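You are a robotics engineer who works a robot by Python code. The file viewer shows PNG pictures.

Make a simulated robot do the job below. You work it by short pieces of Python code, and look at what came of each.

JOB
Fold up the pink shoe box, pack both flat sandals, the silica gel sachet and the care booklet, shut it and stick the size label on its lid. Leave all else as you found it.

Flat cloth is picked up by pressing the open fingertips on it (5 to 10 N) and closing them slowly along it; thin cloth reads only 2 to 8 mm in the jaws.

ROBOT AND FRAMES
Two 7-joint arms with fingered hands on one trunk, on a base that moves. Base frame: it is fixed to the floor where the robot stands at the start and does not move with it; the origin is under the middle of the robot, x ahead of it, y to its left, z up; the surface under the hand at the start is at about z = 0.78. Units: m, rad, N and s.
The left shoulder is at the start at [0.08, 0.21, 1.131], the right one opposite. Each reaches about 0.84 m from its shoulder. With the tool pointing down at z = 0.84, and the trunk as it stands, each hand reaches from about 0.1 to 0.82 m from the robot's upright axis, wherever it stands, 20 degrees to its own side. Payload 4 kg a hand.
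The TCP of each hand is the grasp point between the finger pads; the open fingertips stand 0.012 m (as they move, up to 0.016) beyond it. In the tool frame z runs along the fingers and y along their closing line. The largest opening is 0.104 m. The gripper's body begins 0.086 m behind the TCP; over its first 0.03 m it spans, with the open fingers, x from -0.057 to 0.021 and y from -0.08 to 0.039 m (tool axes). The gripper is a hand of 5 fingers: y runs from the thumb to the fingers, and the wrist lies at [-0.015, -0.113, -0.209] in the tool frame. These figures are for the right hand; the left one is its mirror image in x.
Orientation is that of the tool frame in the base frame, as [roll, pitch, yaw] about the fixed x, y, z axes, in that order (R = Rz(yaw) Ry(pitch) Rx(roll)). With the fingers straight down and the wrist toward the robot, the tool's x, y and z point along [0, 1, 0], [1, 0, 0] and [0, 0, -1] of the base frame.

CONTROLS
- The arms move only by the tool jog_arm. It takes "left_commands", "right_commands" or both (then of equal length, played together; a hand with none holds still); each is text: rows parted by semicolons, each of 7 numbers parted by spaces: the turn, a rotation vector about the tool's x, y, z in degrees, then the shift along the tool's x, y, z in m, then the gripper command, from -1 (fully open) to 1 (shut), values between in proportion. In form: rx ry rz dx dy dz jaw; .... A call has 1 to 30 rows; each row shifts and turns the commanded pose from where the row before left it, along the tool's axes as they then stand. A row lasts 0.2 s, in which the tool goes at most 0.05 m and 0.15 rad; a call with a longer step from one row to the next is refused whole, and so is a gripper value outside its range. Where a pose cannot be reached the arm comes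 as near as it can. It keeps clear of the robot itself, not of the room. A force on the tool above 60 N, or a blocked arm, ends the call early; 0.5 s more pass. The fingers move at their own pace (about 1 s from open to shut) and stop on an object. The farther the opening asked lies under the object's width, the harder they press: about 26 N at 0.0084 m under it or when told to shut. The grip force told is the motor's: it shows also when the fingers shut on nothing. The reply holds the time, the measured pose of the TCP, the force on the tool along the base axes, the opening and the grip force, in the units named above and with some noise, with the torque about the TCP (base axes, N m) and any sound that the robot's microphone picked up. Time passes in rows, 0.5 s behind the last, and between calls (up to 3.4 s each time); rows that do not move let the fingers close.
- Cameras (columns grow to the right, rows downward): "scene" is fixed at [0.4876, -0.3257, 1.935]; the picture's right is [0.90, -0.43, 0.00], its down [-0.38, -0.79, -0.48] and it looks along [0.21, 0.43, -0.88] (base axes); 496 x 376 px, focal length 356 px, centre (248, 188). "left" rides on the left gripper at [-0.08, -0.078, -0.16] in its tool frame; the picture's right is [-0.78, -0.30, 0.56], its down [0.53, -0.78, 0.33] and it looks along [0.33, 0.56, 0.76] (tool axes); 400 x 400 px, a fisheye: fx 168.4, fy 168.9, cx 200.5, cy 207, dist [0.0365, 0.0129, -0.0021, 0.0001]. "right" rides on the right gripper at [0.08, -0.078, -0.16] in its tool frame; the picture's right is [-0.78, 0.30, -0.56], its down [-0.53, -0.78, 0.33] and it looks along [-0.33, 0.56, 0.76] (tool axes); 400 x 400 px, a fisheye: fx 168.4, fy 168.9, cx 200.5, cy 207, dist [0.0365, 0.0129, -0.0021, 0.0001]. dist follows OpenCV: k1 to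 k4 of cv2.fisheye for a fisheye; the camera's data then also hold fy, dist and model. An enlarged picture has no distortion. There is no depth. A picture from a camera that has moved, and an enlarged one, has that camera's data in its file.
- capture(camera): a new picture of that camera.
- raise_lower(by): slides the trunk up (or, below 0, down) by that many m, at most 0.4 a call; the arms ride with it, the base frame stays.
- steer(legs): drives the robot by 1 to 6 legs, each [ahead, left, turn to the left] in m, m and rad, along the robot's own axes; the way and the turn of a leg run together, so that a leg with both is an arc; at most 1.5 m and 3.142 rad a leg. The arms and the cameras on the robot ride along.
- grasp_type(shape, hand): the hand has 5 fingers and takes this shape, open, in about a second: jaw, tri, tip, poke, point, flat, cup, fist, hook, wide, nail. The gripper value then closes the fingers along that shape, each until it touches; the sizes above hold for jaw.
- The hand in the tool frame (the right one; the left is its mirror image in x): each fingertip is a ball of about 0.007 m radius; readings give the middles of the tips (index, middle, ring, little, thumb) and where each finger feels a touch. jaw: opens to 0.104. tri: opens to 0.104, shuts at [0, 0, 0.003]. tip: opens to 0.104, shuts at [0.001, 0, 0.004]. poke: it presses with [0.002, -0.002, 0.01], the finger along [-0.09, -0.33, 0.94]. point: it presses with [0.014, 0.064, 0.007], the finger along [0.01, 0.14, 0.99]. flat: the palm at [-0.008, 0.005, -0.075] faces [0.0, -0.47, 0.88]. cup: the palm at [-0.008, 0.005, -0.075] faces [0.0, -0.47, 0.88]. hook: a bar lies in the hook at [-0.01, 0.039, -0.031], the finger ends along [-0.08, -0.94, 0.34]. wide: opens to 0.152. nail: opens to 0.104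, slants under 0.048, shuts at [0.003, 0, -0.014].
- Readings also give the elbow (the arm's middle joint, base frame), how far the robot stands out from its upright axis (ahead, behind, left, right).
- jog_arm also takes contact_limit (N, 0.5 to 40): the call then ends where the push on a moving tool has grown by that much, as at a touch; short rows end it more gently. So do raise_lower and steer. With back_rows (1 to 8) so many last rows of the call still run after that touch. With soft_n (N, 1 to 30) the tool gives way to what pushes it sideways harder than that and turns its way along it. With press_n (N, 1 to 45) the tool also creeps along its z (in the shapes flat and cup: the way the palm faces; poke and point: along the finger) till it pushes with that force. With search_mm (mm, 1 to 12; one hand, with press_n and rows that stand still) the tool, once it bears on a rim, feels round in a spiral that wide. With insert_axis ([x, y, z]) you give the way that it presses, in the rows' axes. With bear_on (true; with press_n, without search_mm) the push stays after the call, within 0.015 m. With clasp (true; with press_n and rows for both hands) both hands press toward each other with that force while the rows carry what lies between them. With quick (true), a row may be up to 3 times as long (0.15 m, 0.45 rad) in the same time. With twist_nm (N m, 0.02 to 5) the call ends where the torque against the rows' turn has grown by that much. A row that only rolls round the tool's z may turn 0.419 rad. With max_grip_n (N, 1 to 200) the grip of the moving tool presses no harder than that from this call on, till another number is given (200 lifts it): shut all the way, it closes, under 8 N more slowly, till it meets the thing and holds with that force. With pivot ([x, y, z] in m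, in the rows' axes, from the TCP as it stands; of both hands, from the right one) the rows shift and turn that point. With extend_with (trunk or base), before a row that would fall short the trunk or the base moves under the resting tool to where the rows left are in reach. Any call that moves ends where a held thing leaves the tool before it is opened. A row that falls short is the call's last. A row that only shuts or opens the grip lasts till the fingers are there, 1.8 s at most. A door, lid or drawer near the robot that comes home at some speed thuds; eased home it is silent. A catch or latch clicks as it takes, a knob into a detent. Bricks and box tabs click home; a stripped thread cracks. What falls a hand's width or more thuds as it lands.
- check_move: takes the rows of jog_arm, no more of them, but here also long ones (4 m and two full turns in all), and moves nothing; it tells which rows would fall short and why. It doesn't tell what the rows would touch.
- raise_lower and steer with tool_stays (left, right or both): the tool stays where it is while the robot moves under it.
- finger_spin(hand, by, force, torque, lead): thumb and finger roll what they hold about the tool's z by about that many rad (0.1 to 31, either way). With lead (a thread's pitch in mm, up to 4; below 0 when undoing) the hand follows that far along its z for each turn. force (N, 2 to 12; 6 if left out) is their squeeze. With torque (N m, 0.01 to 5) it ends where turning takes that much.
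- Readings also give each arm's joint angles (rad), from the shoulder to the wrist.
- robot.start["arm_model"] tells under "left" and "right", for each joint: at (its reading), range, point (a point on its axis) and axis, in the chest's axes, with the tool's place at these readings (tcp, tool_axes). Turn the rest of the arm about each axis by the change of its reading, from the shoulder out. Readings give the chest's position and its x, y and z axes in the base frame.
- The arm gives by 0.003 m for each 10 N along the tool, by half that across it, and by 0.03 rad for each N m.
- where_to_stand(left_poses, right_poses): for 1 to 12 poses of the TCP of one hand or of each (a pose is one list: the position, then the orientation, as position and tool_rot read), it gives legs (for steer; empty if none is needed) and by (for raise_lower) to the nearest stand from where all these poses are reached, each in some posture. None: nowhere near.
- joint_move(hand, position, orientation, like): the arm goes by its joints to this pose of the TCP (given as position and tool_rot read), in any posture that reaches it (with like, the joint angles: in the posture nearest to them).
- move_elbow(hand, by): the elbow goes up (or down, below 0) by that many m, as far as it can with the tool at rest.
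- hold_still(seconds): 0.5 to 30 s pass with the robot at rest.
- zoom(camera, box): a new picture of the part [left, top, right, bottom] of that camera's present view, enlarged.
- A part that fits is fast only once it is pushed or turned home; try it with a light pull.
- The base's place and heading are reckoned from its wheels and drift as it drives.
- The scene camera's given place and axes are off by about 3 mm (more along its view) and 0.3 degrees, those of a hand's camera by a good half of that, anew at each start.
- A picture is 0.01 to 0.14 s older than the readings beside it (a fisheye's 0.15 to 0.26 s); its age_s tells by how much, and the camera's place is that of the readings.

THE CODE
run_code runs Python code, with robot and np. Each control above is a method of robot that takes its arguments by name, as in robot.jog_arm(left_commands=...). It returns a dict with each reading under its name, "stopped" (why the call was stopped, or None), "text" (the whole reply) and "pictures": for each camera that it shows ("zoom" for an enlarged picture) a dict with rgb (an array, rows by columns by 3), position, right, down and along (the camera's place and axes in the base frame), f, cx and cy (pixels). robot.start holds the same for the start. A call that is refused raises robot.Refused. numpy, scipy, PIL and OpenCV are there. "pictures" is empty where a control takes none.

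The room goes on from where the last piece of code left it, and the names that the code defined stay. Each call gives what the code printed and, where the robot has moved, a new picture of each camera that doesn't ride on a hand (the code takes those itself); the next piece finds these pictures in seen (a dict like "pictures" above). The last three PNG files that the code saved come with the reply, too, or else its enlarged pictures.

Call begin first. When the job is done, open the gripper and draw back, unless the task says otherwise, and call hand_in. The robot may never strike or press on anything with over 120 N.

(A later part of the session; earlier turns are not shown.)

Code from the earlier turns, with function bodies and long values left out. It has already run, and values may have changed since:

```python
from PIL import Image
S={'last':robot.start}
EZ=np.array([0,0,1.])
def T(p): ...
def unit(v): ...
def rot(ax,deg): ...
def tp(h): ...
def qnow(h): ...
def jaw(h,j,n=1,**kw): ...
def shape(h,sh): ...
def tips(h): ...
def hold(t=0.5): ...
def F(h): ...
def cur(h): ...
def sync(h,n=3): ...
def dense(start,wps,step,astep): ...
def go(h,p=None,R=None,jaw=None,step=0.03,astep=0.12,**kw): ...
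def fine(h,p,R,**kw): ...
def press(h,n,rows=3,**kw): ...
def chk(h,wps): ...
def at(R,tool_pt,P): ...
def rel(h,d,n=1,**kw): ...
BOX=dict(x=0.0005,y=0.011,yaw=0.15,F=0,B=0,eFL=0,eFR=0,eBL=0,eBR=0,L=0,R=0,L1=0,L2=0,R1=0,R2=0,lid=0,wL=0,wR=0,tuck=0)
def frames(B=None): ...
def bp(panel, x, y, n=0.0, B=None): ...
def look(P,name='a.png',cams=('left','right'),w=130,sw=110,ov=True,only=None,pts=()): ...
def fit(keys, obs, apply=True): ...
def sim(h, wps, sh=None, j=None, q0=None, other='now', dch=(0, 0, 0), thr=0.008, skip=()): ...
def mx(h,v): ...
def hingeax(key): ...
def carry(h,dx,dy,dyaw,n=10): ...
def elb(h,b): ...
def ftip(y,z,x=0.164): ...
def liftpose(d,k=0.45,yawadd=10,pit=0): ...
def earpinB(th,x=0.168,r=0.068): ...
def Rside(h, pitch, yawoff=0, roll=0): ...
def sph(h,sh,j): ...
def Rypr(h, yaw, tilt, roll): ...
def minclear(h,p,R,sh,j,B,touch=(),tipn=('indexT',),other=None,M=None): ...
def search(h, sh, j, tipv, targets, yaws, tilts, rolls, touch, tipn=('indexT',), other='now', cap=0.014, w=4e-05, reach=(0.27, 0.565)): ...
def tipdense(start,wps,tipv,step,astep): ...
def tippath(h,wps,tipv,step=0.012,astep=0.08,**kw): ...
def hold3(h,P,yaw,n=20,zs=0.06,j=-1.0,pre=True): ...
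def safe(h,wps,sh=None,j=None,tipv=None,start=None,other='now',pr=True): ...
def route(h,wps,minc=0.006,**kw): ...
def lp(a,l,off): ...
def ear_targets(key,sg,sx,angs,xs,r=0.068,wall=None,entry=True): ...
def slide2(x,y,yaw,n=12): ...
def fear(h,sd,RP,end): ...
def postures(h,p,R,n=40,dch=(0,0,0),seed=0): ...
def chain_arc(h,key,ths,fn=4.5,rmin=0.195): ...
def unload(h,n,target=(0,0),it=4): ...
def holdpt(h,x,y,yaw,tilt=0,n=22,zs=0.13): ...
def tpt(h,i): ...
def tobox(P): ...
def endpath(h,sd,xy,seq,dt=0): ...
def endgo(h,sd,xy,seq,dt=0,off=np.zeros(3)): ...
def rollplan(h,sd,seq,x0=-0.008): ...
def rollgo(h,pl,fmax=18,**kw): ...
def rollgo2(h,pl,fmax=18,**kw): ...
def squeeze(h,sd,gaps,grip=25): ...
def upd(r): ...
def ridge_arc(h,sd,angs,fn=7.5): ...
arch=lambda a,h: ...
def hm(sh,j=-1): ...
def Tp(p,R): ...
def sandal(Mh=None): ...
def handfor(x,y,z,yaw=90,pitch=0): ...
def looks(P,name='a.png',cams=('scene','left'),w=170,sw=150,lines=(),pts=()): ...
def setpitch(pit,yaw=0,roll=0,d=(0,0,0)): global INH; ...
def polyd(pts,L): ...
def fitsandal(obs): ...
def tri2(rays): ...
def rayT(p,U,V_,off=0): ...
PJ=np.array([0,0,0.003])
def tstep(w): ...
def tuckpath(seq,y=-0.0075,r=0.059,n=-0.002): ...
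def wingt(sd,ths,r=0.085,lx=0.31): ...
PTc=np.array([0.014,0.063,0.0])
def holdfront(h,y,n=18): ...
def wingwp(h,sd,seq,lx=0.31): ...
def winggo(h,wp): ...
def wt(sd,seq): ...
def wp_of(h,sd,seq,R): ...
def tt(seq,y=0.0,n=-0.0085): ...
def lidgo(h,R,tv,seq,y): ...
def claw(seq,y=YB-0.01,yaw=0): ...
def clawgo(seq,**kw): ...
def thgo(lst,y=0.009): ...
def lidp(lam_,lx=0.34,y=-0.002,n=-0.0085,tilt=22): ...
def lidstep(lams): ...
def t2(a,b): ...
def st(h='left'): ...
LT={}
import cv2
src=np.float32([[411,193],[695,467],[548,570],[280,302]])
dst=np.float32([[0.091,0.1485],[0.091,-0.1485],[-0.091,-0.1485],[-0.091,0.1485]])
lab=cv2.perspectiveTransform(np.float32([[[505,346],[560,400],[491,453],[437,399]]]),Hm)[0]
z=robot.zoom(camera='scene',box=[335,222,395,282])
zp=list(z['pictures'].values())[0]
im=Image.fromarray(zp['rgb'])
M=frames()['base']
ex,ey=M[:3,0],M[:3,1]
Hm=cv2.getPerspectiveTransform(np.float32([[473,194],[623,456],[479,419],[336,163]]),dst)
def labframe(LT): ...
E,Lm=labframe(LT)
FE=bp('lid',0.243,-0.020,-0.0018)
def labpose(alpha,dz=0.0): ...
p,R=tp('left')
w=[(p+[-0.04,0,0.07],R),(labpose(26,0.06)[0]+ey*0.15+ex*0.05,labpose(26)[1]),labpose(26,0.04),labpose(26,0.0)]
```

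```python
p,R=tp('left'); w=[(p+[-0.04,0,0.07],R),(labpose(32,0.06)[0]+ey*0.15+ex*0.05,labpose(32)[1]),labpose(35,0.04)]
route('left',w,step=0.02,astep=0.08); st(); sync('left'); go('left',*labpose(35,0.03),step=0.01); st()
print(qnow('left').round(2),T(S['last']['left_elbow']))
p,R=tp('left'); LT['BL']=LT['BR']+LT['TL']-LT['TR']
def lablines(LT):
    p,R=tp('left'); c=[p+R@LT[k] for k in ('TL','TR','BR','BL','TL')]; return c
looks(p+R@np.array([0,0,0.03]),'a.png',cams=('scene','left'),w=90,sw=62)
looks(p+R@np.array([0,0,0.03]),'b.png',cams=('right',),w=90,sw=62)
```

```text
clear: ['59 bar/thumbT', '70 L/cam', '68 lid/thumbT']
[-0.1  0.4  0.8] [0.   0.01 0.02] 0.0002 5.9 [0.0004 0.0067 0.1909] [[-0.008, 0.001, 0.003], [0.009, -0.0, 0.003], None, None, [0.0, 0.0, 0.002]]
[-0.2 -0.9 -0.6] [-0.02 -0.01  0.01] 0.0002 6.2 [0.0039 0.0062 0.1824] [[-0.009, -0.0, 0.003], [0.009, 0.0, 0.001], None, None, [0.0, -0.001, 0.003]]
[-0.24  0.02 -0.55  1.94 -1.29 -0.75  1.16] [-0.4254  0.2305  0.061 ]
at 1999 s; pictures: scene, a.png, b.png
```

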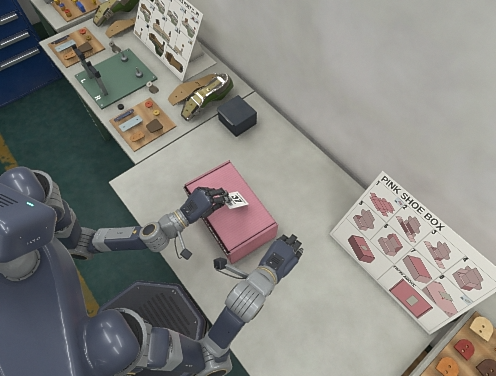

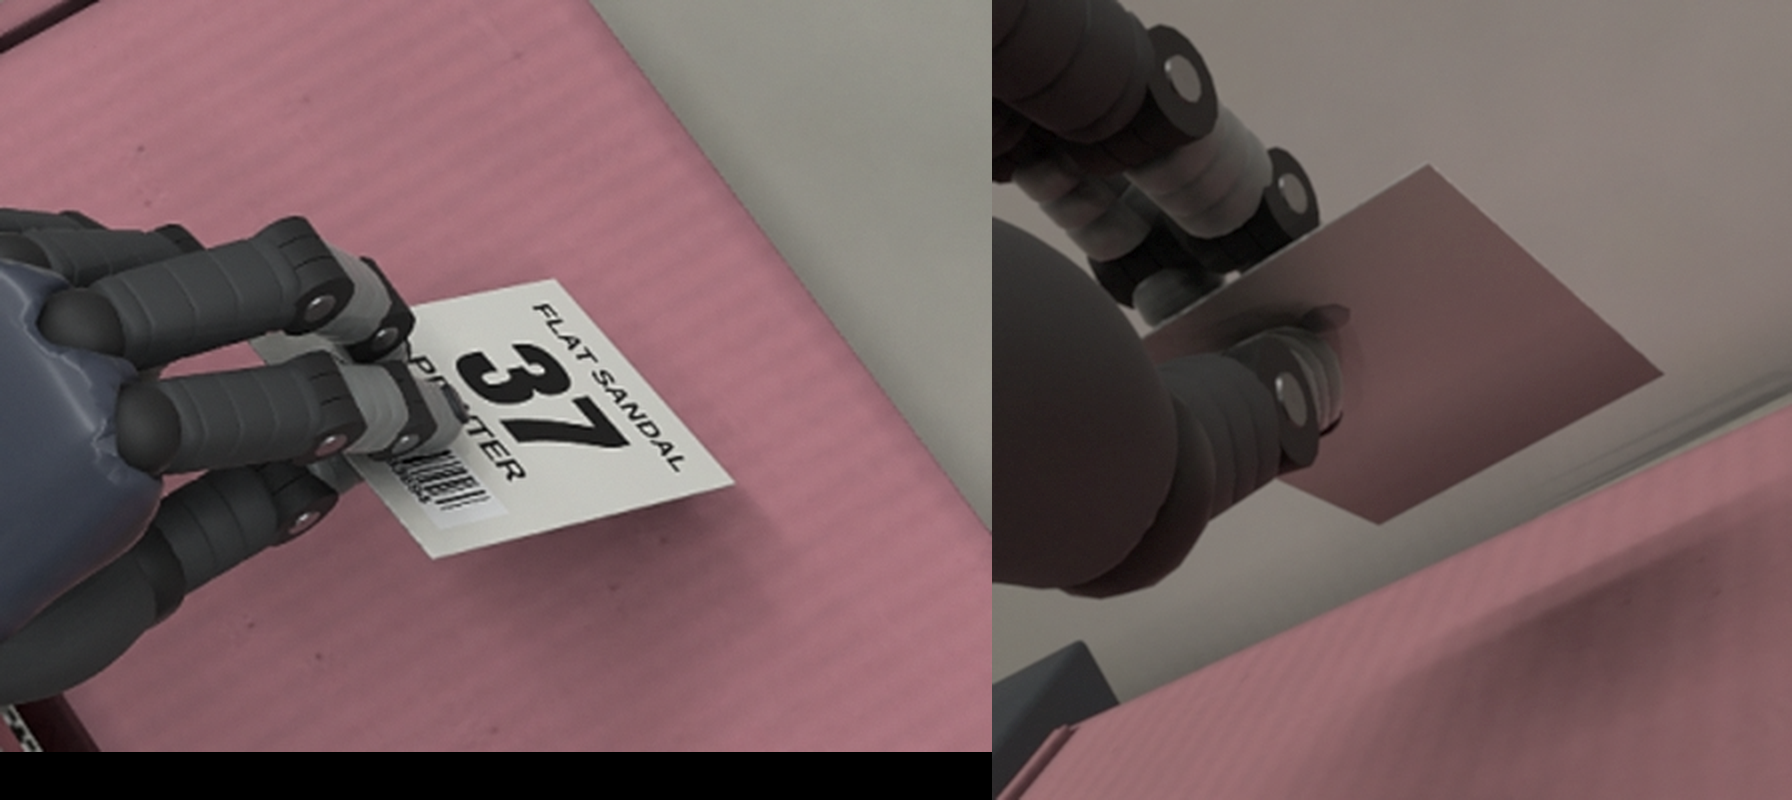

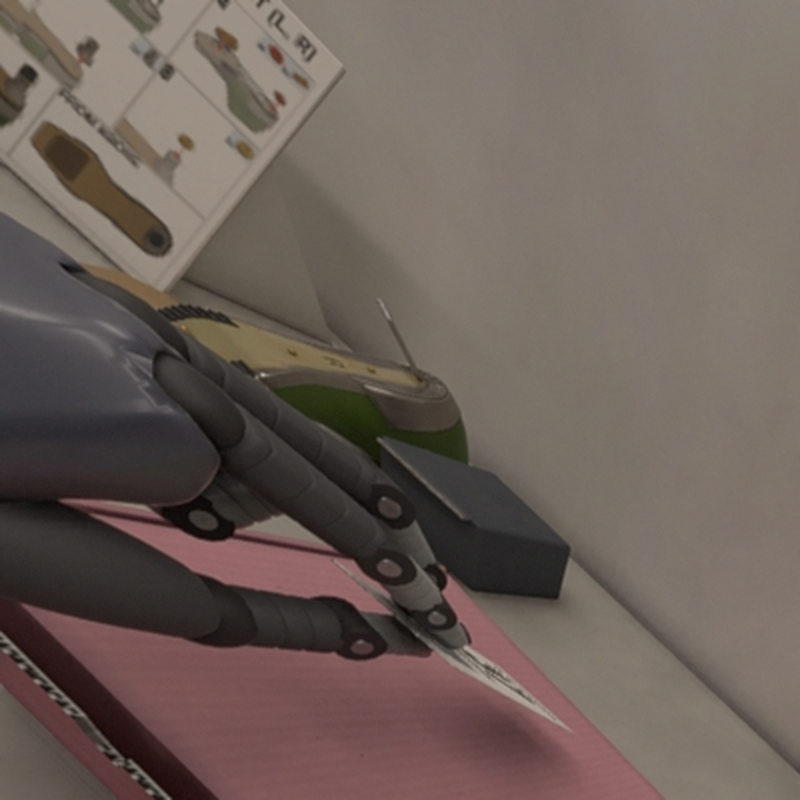

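```python
looks(p+R@np.array([0,0,0.03]),'a.png',cams=('scene','left'),w=90,sw=62); ps=S['pics']; p,R=tp('left')
for k,a,b in [('TL',(555,279),(1379,525)),('TR',(734,483),(1664,374)),('BR',(434,559),(1428,164))]:
    X,e=t2(a,b); LT[k]=R.T@(X-p); print(k,tobox(X),LT[k],round(e,4))
print(np.linalg.norm(LT['TL']-LT['TR']),np.linalg.norm(LT['BR']-LT['TR']))
E,Lm=labframe(LT); print(E,Lm)
LT['BL']=LT['BR']+LT['TL']-LT['TR']
tgt=[bp('lid',0.288+dx,-0.02+dy,-0.0018) for dx,dy in ((-0.045,0.03),(-0.045,-0.03),(0.045,-0.03),(0.045,0.03),(-0.045,0.03))]
import os; os.remove('a.png')
```

```text
TL [0.0398 0.0134 0.1366] [ 0.0276 -0.0097  0.0714] 0.0007
TR [ 0.0448 -0.0461  0.1381] [-0.0321 -0.0091  0.0738] 0.0009
BR [-0.0259 -0.0513  0.1924] [-0.0361  0.0013 -0.0148] 0.001
0.05972829072521647 0.08932767093906804
[-0.0023 -0.0094  0.0726] [[ 0.0383  0.9991  0.0156]
 [-0.1164 -0.011   0.9931]
 [ 0.9925 -0.0398  0.1159]]
at 1999 s; pictures: 3141_zoom.png, 3143_zoom.png
```

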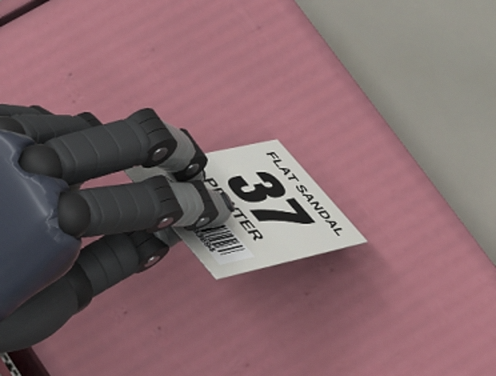

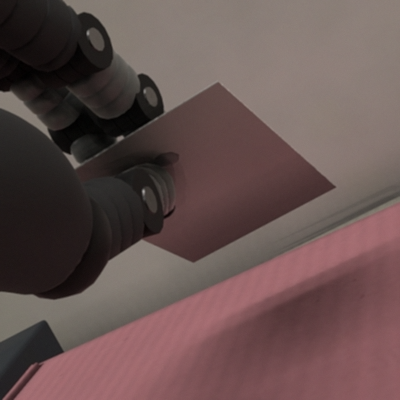

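```python
w=labpose(38,0.016); go('left',*w,step=0.008,astep=0.05); sync('left'); go('left',*labpose(38,0.005),step=0.005); hold(0.5); st()
p,R=tp('left'); print([tobox(p+R@LT[k]) for k in ('TL','TR')])
looks(p+R@np.array([0,0,0.04]),'a.png',cams=('scene','left'),w=90,sw=62,lines=[tgt,lablines(LT)])
```

```text
[0.2 0.6 0.6] [-0.02 -0.03 -0.01] 0.0002 6.1 [0.0059 0.007  0.1653] [[-0.008, 0.001, 0.003], [0.009, 0.0, 0.003], None, None, [-0.0, -0.0, 0.003]]
[array([0.0435, 0.0107, 0.1195]), array([ 0.0434, -0.0491,  0.1196])]
at 2003 s; pictures: scene, a.png
```

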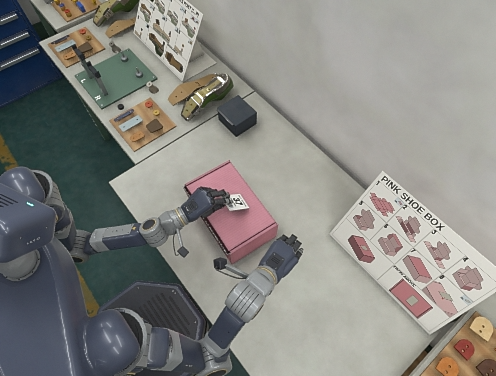

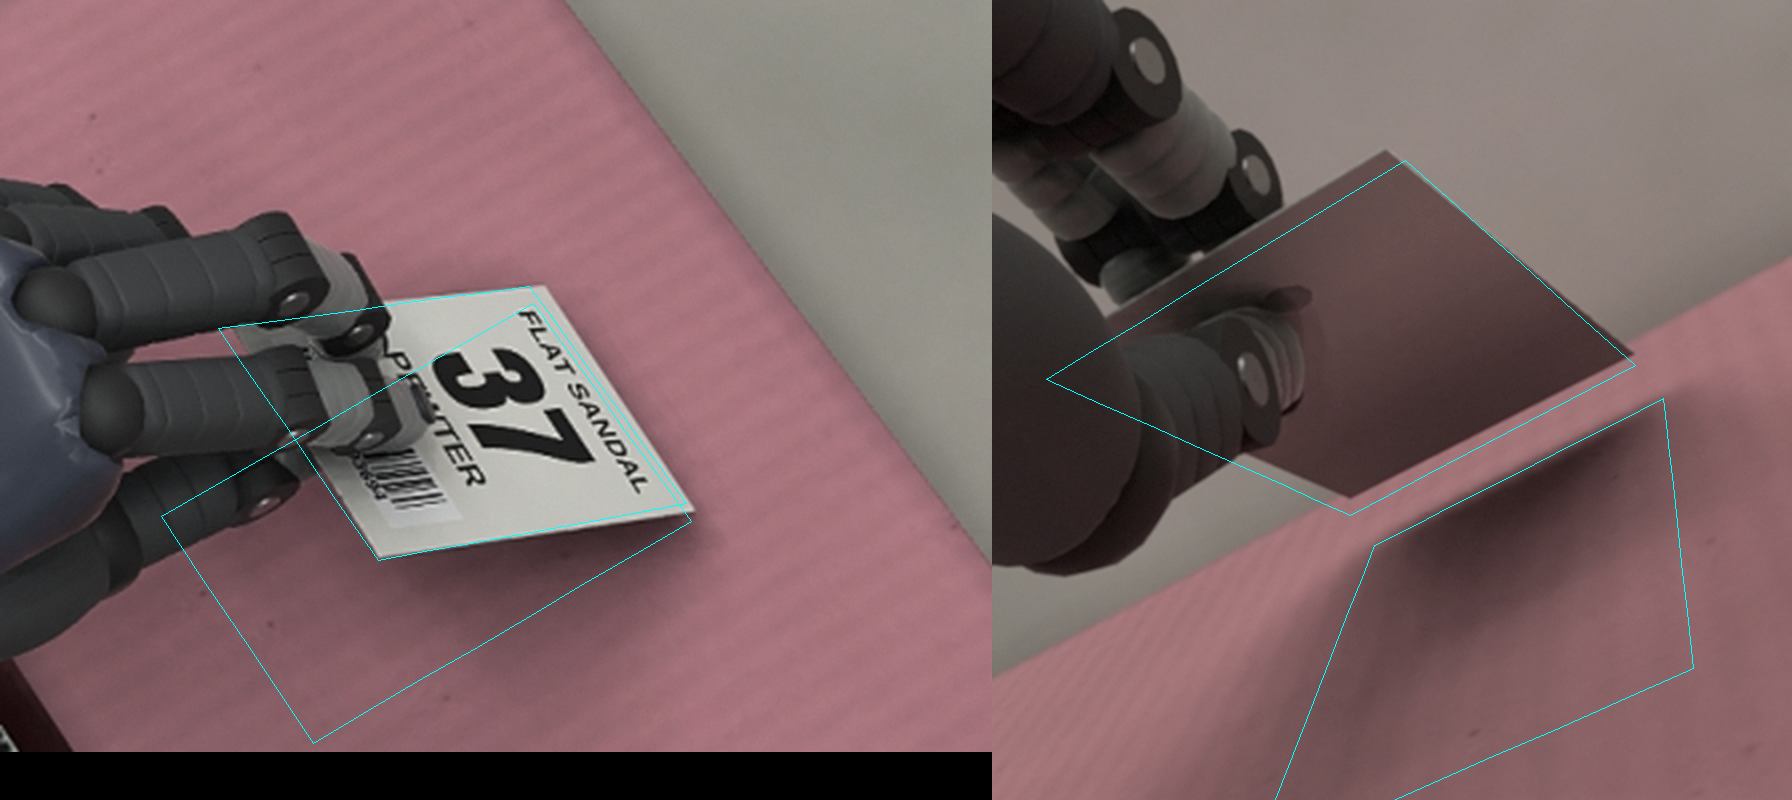

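```python
ps=S['pics']; p,R=tp('left')
for k,a,b in [('TL',(545,285),(1351,497)),('TR',(696,511),(1635,354)),('BR',(379,556),(1386,150))]:
    X,e=t2(a,b); LT[k]=R.T@(X-p); print(k,tobox(X),LT[k],round(e,4))
LT['BL']=LT['BR']+LT['TL']-LT['TR']; E,Lm=labframe(LT)
go('left',*labpose(36.5,0.004),step=0.004); hold(0.5); p,R=tp('left'); print([tobox(p+R@LT[k]) for k in ('TL','TR')])
p0,R0=labpose(36.5,0.0); go('left',p0,R0,step=0.002); hold(0.5); st()
PP=p0+R0@PJ; dvec=PP-FE; rad=np.hypot(dvec@ex,dvec[2]); a0=np.degrees(np.arctan2(dvec[2],-dvec@ex)); print(rad,a0,tobox(PP))
def flat(al,R=None):
    R=R0 if R is None else R
    P=FE+ey*(dvec@ey)-ex*rad*np.cos(np.radians(al))+EZ*rad*np.sin(np.radians(al)); return at(R,PJ,P),R
for al in (33,30):
    go('left',*flat(al),step=0.002); st()
sim('left',[flat(a) for a in (22,18,15,13)],thr=0.012,skip=('tuck','wL','wR'))
looks(FE-ex*0.03,'a.png',cams=('scene','left'),w=90,sw=62,lines=[tgt])
```

```text
TL [0.0456 0.0089 0.1216] [ 0.0258 -0.0068  0.0722] 0.0009
TR [ 0.0438 -0.051   0.121 ] [-0.034  -0.0077  0.0735] 0.0014
BR [-0.0269 -0.0488  0.1767] [-0.0355  0.0032 -0.0159] 0.0011
[array([0.0426, 0.0118, 0.1197]), array([ 0.0423, -0.0481,  0.1196])]
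[ 0.3  0.2 -0.5] [ 0.    0.   -0.03] 0.0002 5.9 [0.0024 0.0079 0.1572] [[-0.008, 0.0, 0.003], [0.009, -0.0, 0.003], None, None, [0.0, -0.001, 0.003]]
0.0701417771662301 35.426495230081855 [-0.0133 -0.0143  0.153 ]
[ 0.3  0.8 -0.3] [ 0.01 -0.03  0.02] 0.0002 5.8 [0.0015 0.0091 0.1532] [[-0.008, 0.0, 0.003], [0.009, -0.0, 0.002], None, None, [-0.0, -0.0, 0.003]]
[-0.6 -0.   0.7] [ 0.03 -0.03  0.02] 0.0002 6.6 [-0.0005  0.0069  0.1513] [[-0.008, -0.0, 0.003], [0.009, 0.001, 0.002], None, None, [0.0, 0.0, 0.003]]
[-0.004  0.008  0.14 ]  q [-0.2 -0.1 -0.5  1.9 -1.5 -0.6  1.4]  []
[-0.006  0.008  0.136]  q [-0.2 -0.1 -0.5  1.9 -1.6 -0.6  1.4]  ['lid/thumbM 11']
[-0.007  0.008  0.132]  q [-0.2 -0.1 -0.5  1.9 -1.6 -0.6  1.5]  ['lid/thumbM 7']
[-0.008  0.008  0.13 ]  q [-0.2 -0.1 -0.5  1.8 -1.6 -0.6  1.5]  ['F/thumbP 10', 'lid/thumbM 5']
at 2007 s; pictures: scene, a.png
```

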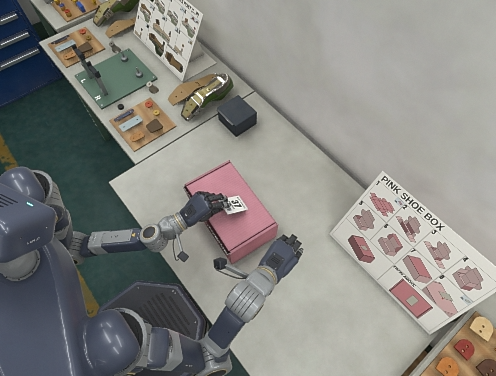

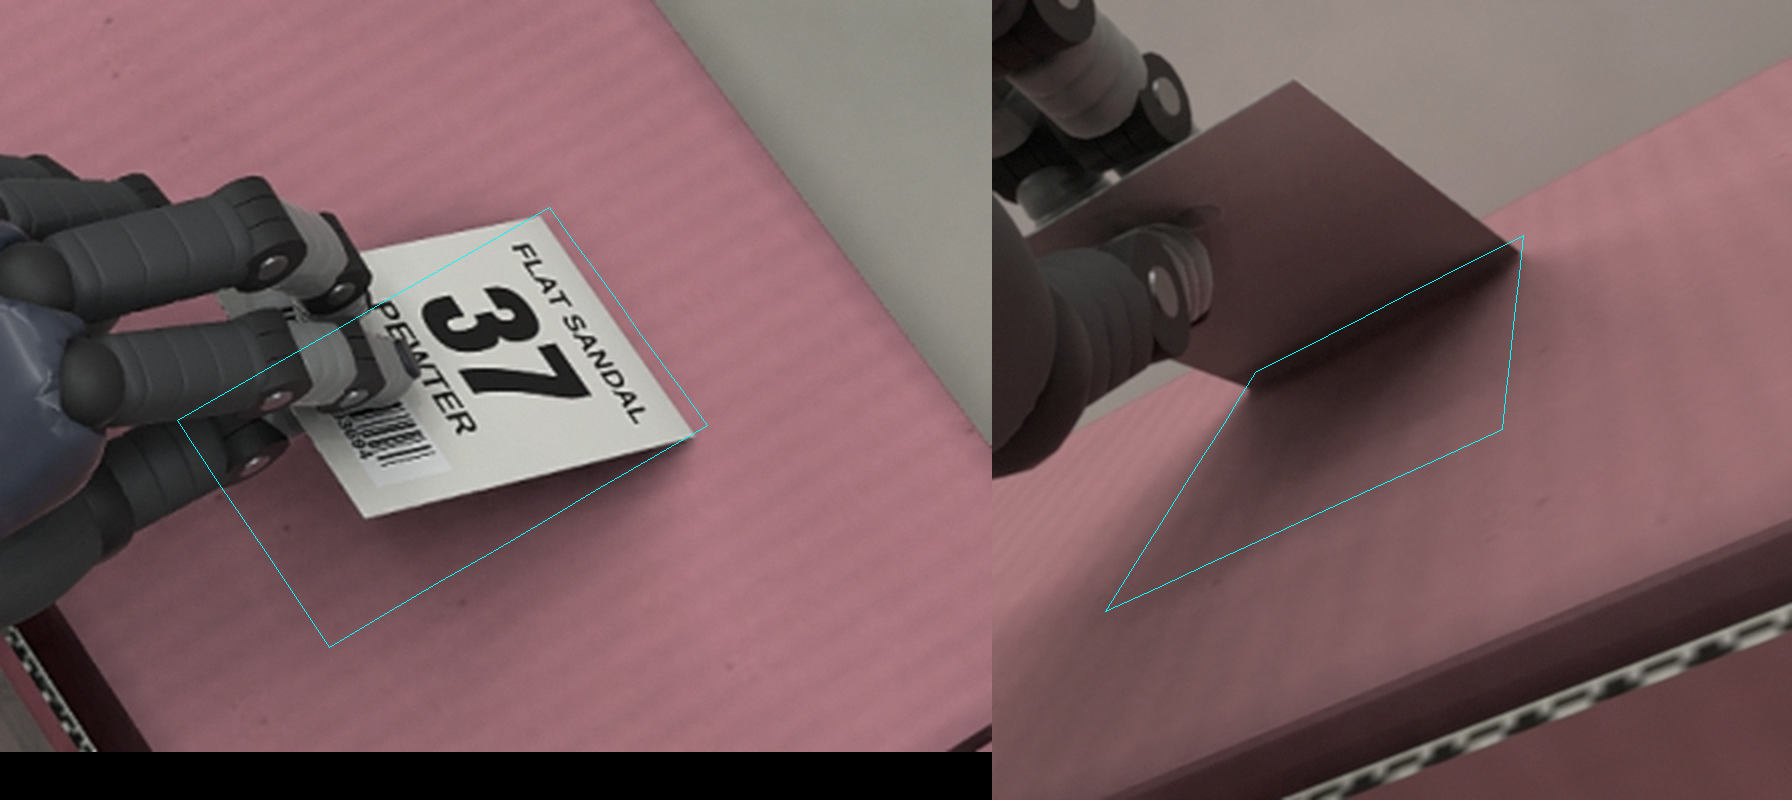

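```python
for al in (27,23,19,15.5):
    w=flat(al); go('left',w[0]+ex*0.002,w[1],step=0.002); st()
    if np.linalg.norm(F('left'))>5: break
hold(0.5); print(tobox(tips('left')[4]))
looks(FE-ex*0.04,'a.png',cams=('scene','left'),w=90,sw=62,lines=[tgt])
looks(FE-ex*0.05,'b.png',cams=('right',),w=70,sw=62,lines=[tgt])
```

```text
[ 0.  -1.1 -0.7] [ 0.   -0.04 -0.01] 0.0002 5.9 [-0.0018  0.0082  0.1486] [[-0.008, -0.001, 0.004], [0.009, 0.0, 0.003], None, None, [0.0, 0.0, 0.002]]
[ 0.4  0.6 -0.5] [0.01 0.02 0.  ] 0.0002 5.9 [-0.0029  0.0072  0.1445] [[-0.008, 0.0, 0.005], [0.009, 0.001, 0.003], None, None, [-0.001, -0.0, 0.002]]
[-0.  -0.1  0.2] [-0.02  0.01 -0.02] 0.0002 5.4 [-0.0048  0.0075  0.1389] [[-0.008, 0.0, 0.005], [0.01, -0.0, 0.004], None, None, [0.0, -0.0, 0.001]]
[ 0.4 -0.1  0.3] [ 0.02 -0.02  0.  ] 0.0002 5.9 [-0.006   0.0078  0.1359] [[-0.007, -0.0, 0.006], [0.01, 0.0, 0.004], None, None, [0.0, -0.0, 0.001]]
[-0.0271 -0.0139  0.1275]
at 2011 s; pictures: scene, a.png, b.png
```

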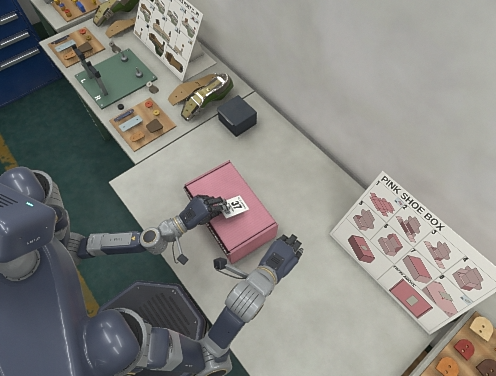

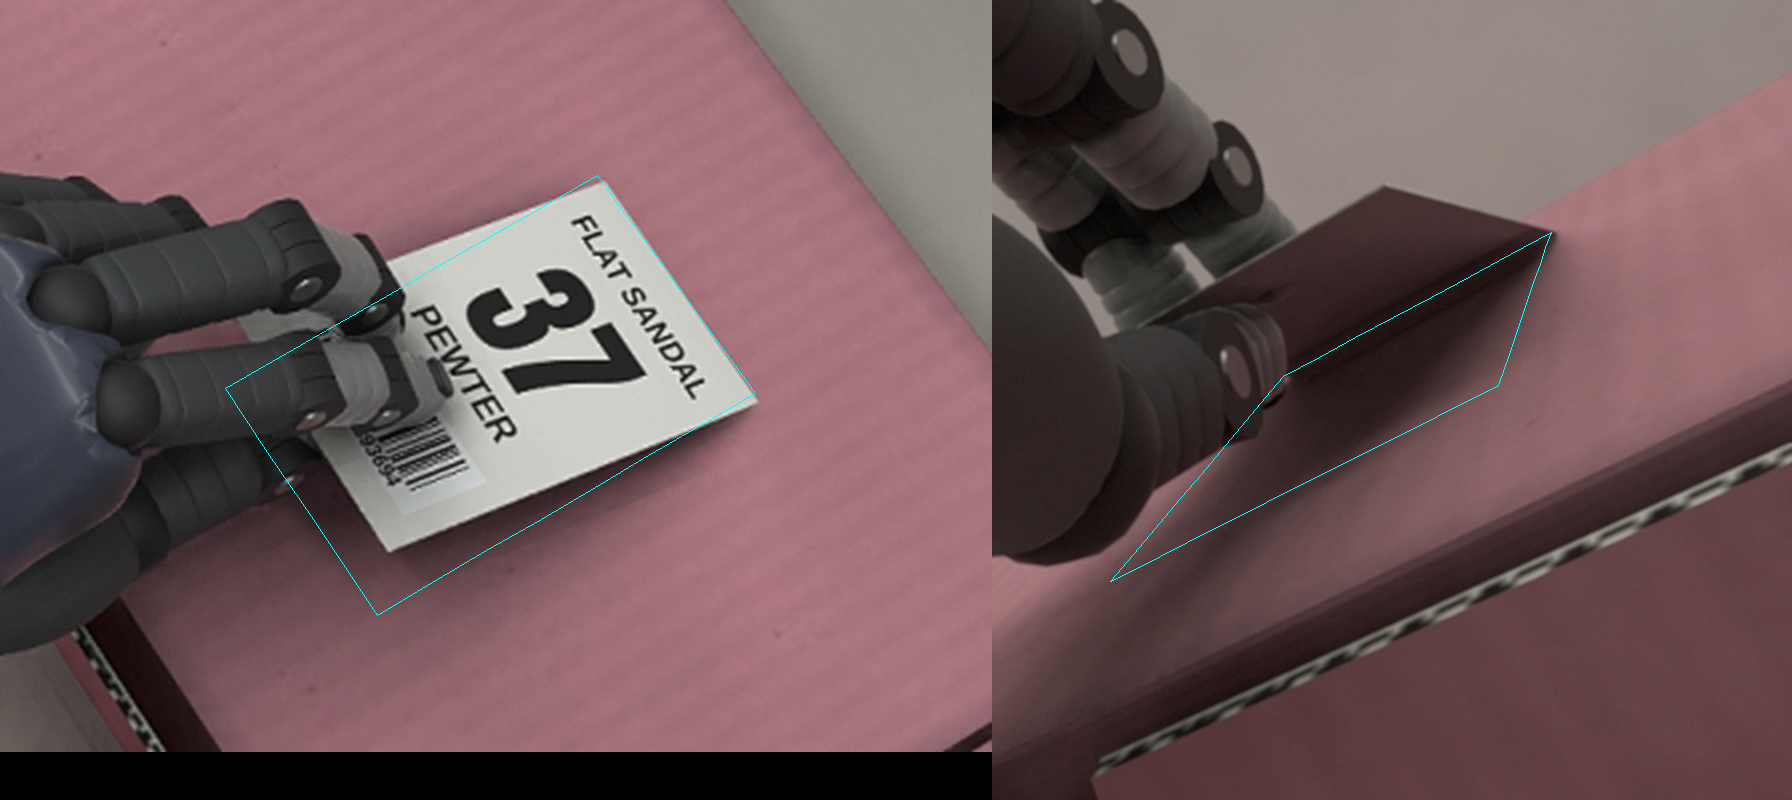

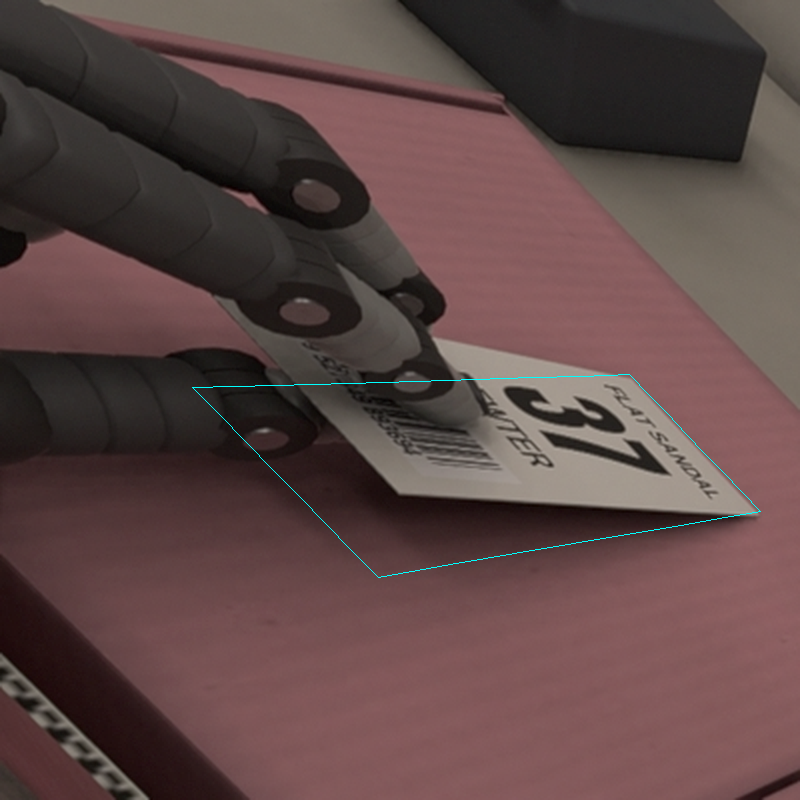

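```python
shape('right','point')
Rq=Rypr('right',65,5,0); Pp=FE-ex*0.0052-ey*0.001+EZ*0.0088
pp=at(Rq,PTc,Pp); p,R=tp('right')
w=[(at(Rypr('right',40,12,0),PTc,Pp+[0.0,-0.10,0.10]),Rypr('right',40,12,0)),(pp+EZ*0.05,Rq),(pp+EZ*0.012,Rq)]
sim('right',w+[(pp,Rq)],thr=0.015,skip=('tuck','wL','wR')); safe('right',w); print(chk('right',dense(cur('right'),w+[(pp,Rq)],0.03,0.12)))
```

```text
[ 0.019 -0.156  0.208]  q [ 0.7  0.9 -0.6  1.8  1.  -1.6 -0.2]  []
[ 0.043 -0.068  0.166]  q [ 0.5  1.1 -0.9  1.5  1.3 -1.5 -0.5]  []
[ 0.043 -0.068  0.128]  q [ 0.6  1.  -1.   1.5  1.2 -1.4 -0.5]  []
[ 0.043 -0.068  0.116]  q [ 0.6  1.  -1.   1.5  1.3 -1.3 -0.5]  ['lid/indexT 4']
clear: ['104 lid/indexT', '43 other', '16 lid/indexT']
every row is in reach
at 2013 s; pictures: scene
```

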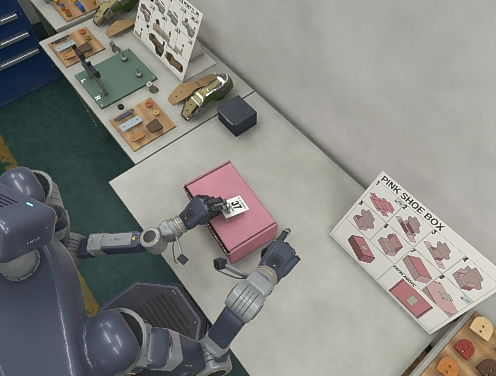

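```python
route('right',w[:2]); sync('right'); fine('right',pp+EZ*0.008,Rq,step=0.008); hold(0.5); st('right'); st('left')
print(tobox(tips('right')[0]),tobox(Pp))
looks(FE-ex*0.02,'a.png',cams=('right','left'),w=70,sw=62,lines=[tgt],pts=[tips('right')[0]*[1,1,0]+EZ*0.114])
```

```text
clear: ['104 lid/indexT', '43 other']
[-1.   0.1 -0.1] [0.   0.   0.01] 0.0 0.0 [ 0.0416 -0.0689  0.124 ] []
[ 0.5 -0.2  0. ] [ 0.03 -0.01 -0.01] 0.0002 6.3 [-0.0059  0.0082  0.136 ] [[-0.008, 0.0, 0.005], [0.01, 0.0, 0.004], None, None, [-0.0, -0.002, 0.002]]
[ 0.0364 -0.0209  0.1303] [ 0.0387 -0.021   0.1212]
at 2021 s; pictures: scene, a.png
```

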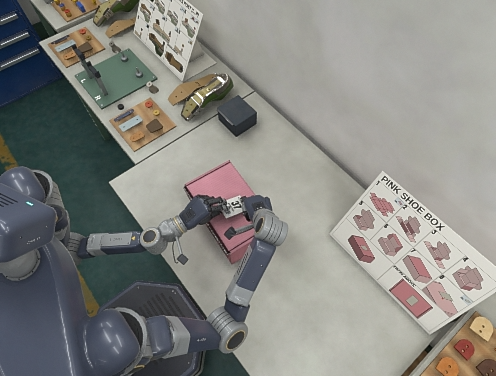

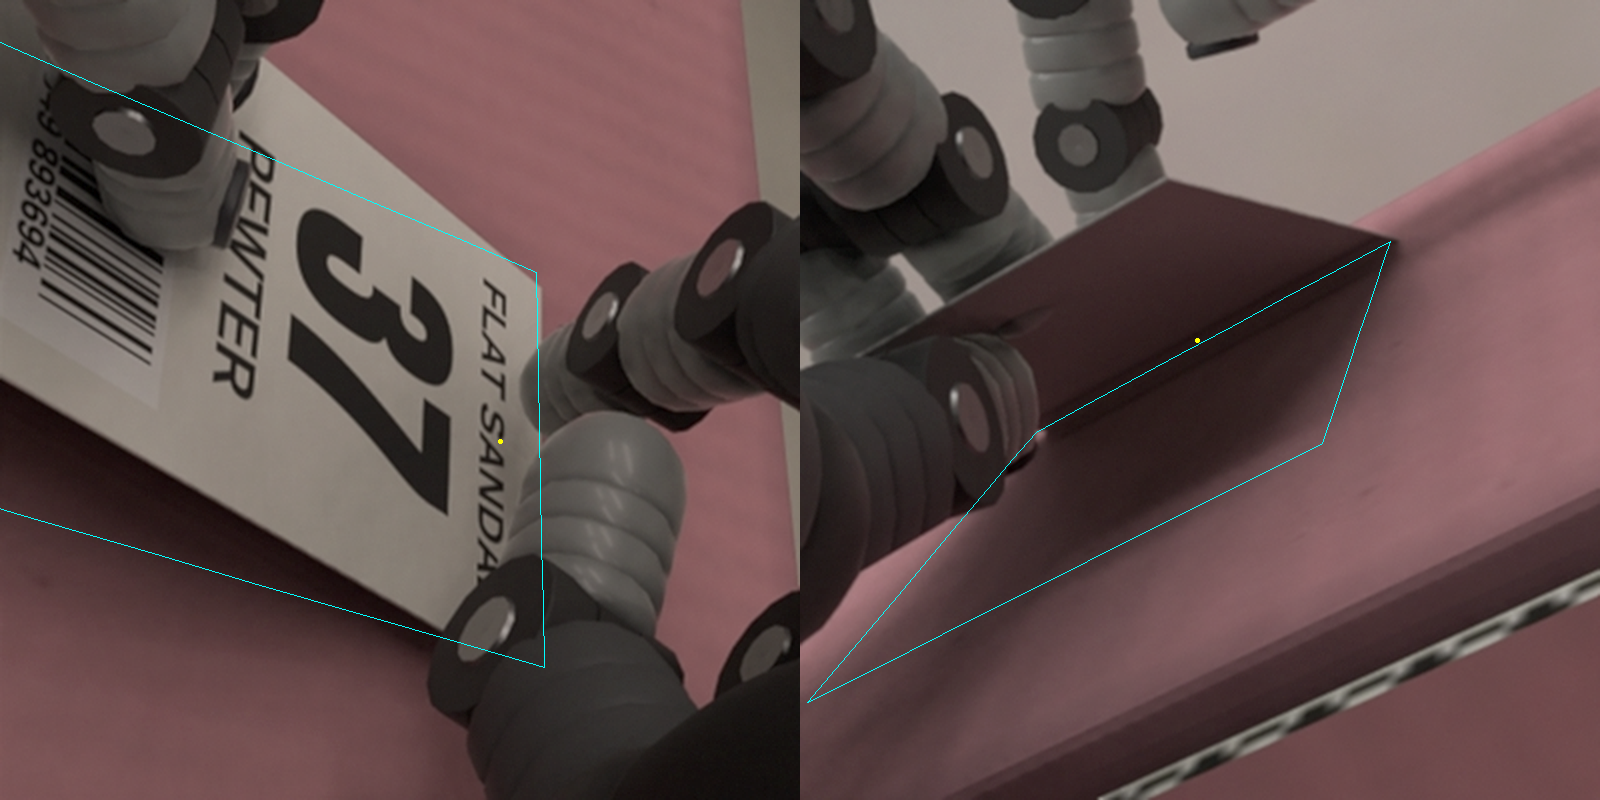

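```python
rel('right',ex*0.002-EZ*0.005,3); print(tobox(tips('right')[0])); st('right')
for i in range(6):
    if S['last'].get('right_touch'): break
    rel('right',-EZ*0.0012,2); print(tobox(tips('right')[0])); st('right')
hold(1); st('right'); st('left')
looks(FE-ex*0.02,'a.png',cams=('right','left'),w=70,sw=62,lines=[tgt])
```

```text
[ 0.0386 -0.0211  0.1242]
[-1.   0.4 -0.1] [0.   0.   0.01] 0.0 0.1 [ 0.0437 -0.0693  0.1179] []
[ 0.0382 -0.0205  0.124 ]
[-0.8 -0.1 -0.9] [-0.03 -0.01  0.03] 0.0 0.1 [ 0.0434 -0.0687  0.1177] []
[ 0.0395 -0.0214  0.1224]
[0.9 0.5 0.5] [ 0.02  0.   -0.03] 0.0 0.0 [ 0.0445 -0.0698  0.1161] []
[ 0.0389 -0.0221  0.1216]
[0.7 0.  1. ] [ 0.04 -0.02  0.02] 0.0 0.2 [ 0.0439 -0.0703  0.1151] [[0.016, 0.062, 0.006], None, None, None, None]
[-0.7  0.3  0.6] [ 0.01 -0.03 -0.07] 0.0959 0.1 [ 0.0438 -0.0703  0.115 ] [[0.015, 0.061, 0.006], None, None, None, None]
[-0.   0.3 -0.3] [ 0.01 -0.01 -0.04] 0.0 6.3 [-0.0059  0.0082  0.136 ] [[-0.007, 0.0, 0.006], [0.01, 0.001, 0.005], None, None, [0.0, -0.0, 0.001]]
at 2025 s; pictures: scene, a.png
```

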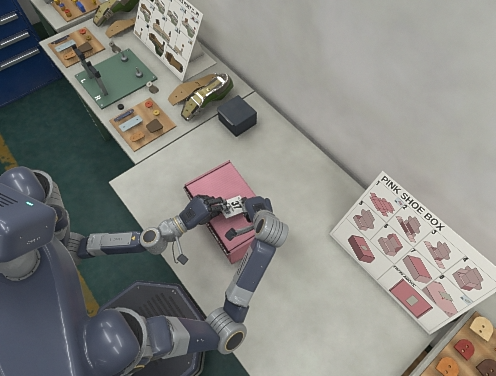

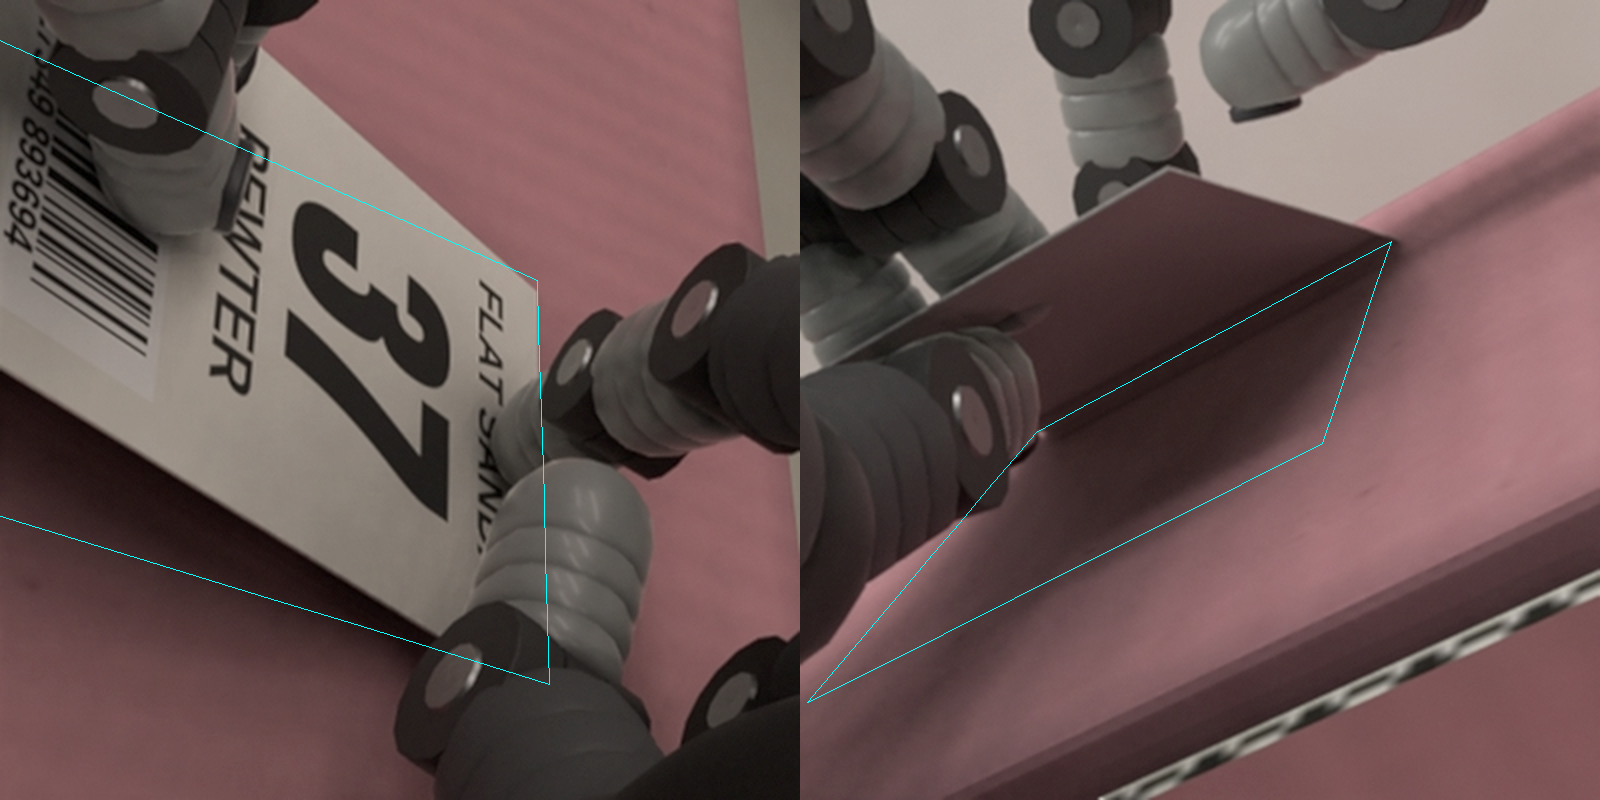

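```python
r=press('right',2,rows=5,bear_on=True); st('right'); print(r['stopped'])
jaw('left',0.82,4); hold(1.0); st('left'); st('right'); print(tobox(tips('left')[4]),tobox(tips('right')[0]))
looks(FE-ex*0.03,'a.png',cams=('right','left'),w=80,sw=62,lines=[tgt])
```

```text
[-0.  -0.2  2.3] [ 0.14  0.02 -0.01] 0.0 0.0 [ 0.0446 -0.0697  0.1139] [[0.014, 0.062, 0.004], None, None, None, None]
None
[-0.3  0.3 -1.1] [0.02 0.01 0.01] 0.0081 0.0 [-0.0061  0.0082  0.1359] []
[0.7 0.  2.5] [ 0.23  0.02 -0.06] 0.0001 0.1 [ 0.0436 -0.069   0.1117] [[0.014, 0.063, 0.005], None, None, None, None]
[-0.0286 -0.0137  0.1252] [ 0.0391 -0.0214  0.1177]
at 2029 s; pictures: scene, a.png
```

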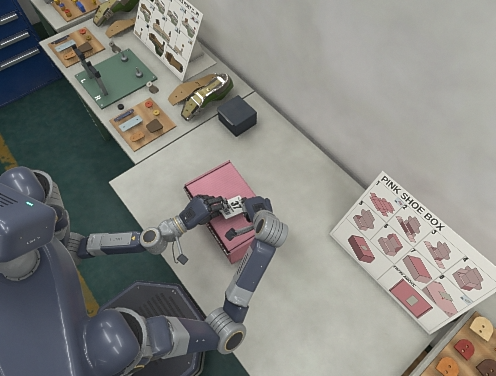

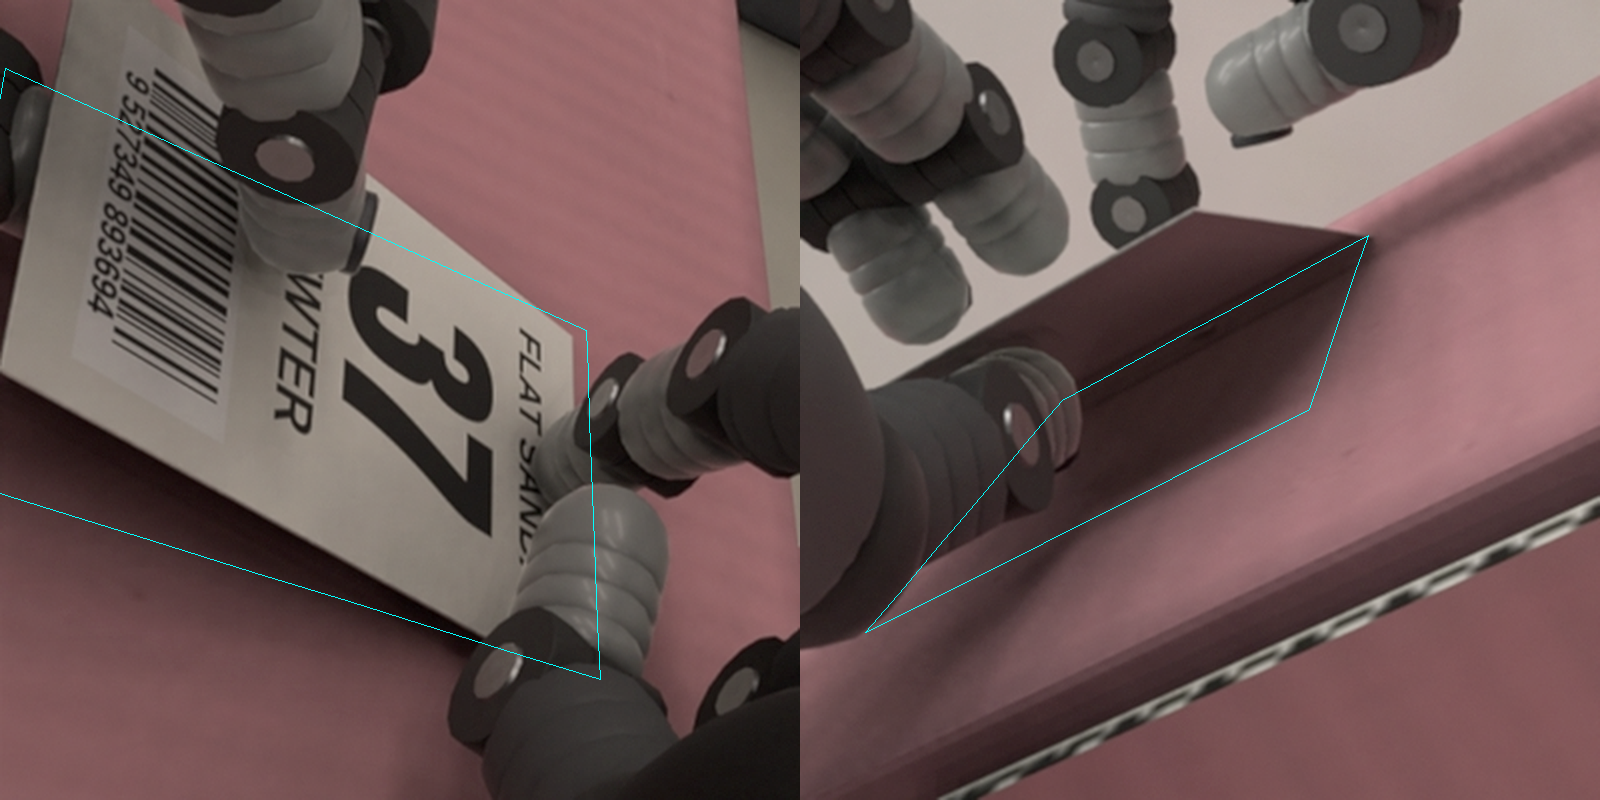

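```python
rel('left',-ex*0.012,6); st('left'); st('right')
looks(FE-ex*0.03,'a.png',cams=('right','left'),w=80,sw=62,lines=[tgt])
```

```text
[-1.   0.6 -1.1] [ 0.02 -0.04  0.  ] 0.0081 0.0 [-0.0177  0.0104  0.1353] []
[0.  0.5 2.2] [0.16 0.   0.04] 0.0958 0.0 [ 0.0438 -0.0678  0.1109] [[0.016, 0.063, 0.005], None, None, None, None]
at 2031 s; pictures: scene, a.png
```

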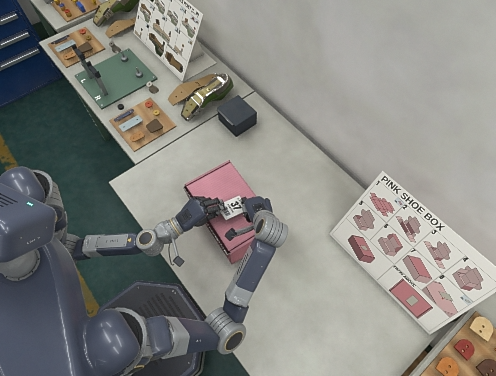

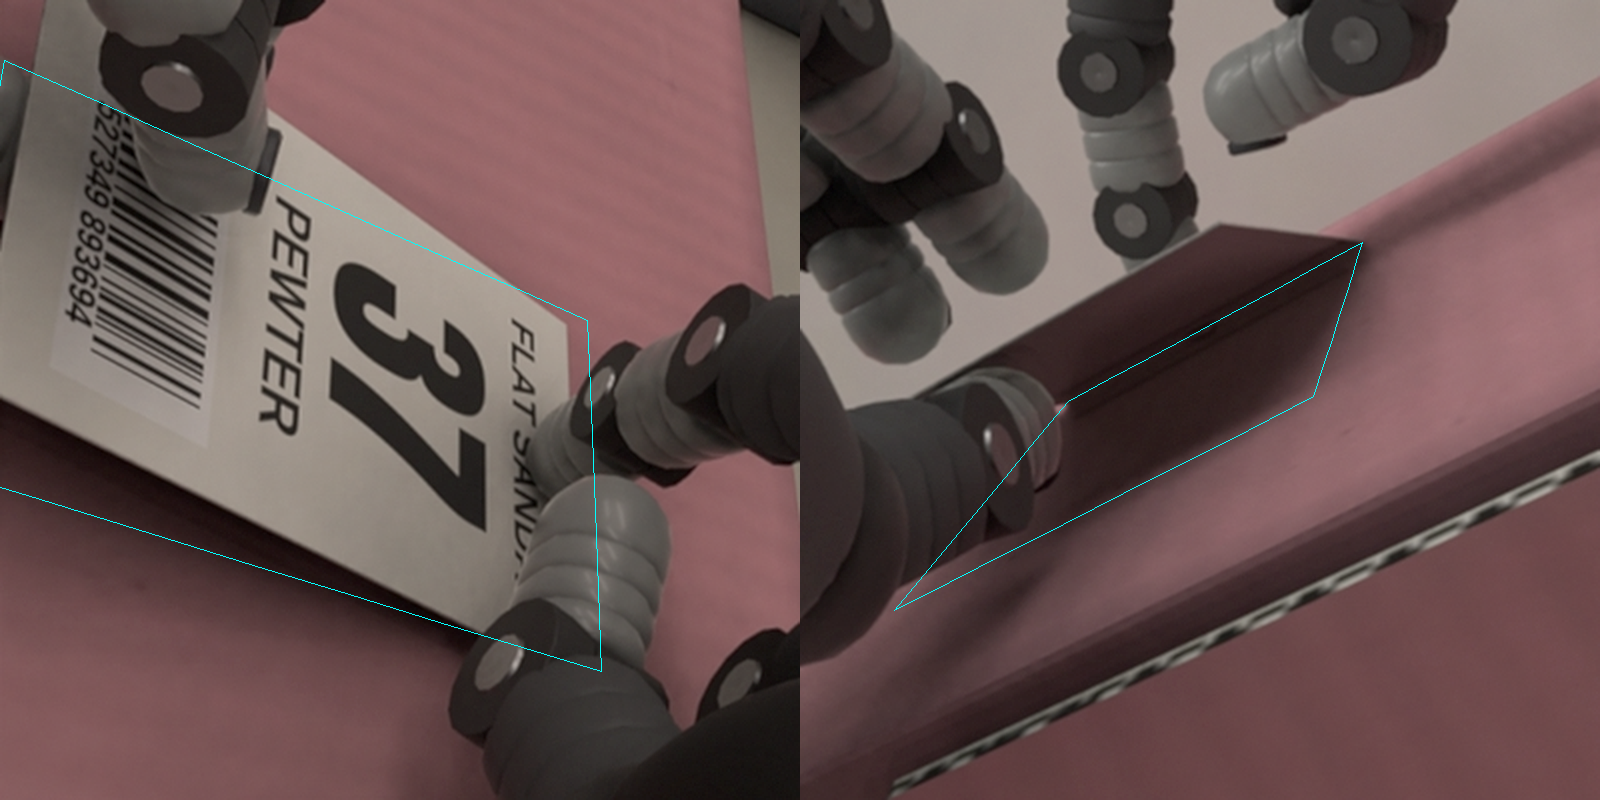

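```python
looks(FE-ex*0.04,'a.png',cams=('scene','right'),w=100,sw=62,lines=[tgt])
look(bp('base',0,0,0.08),'b.png',cams=('scene','left'),sw=135,w=170,only=('lid','F','L1','R1'))
looks(FE-ex*0.04,'a.png',cams=('scene','right'),w=100,sw=62,lines=[tgt])
```

```text
at 2031 s; pictures: b.png, a.png
```

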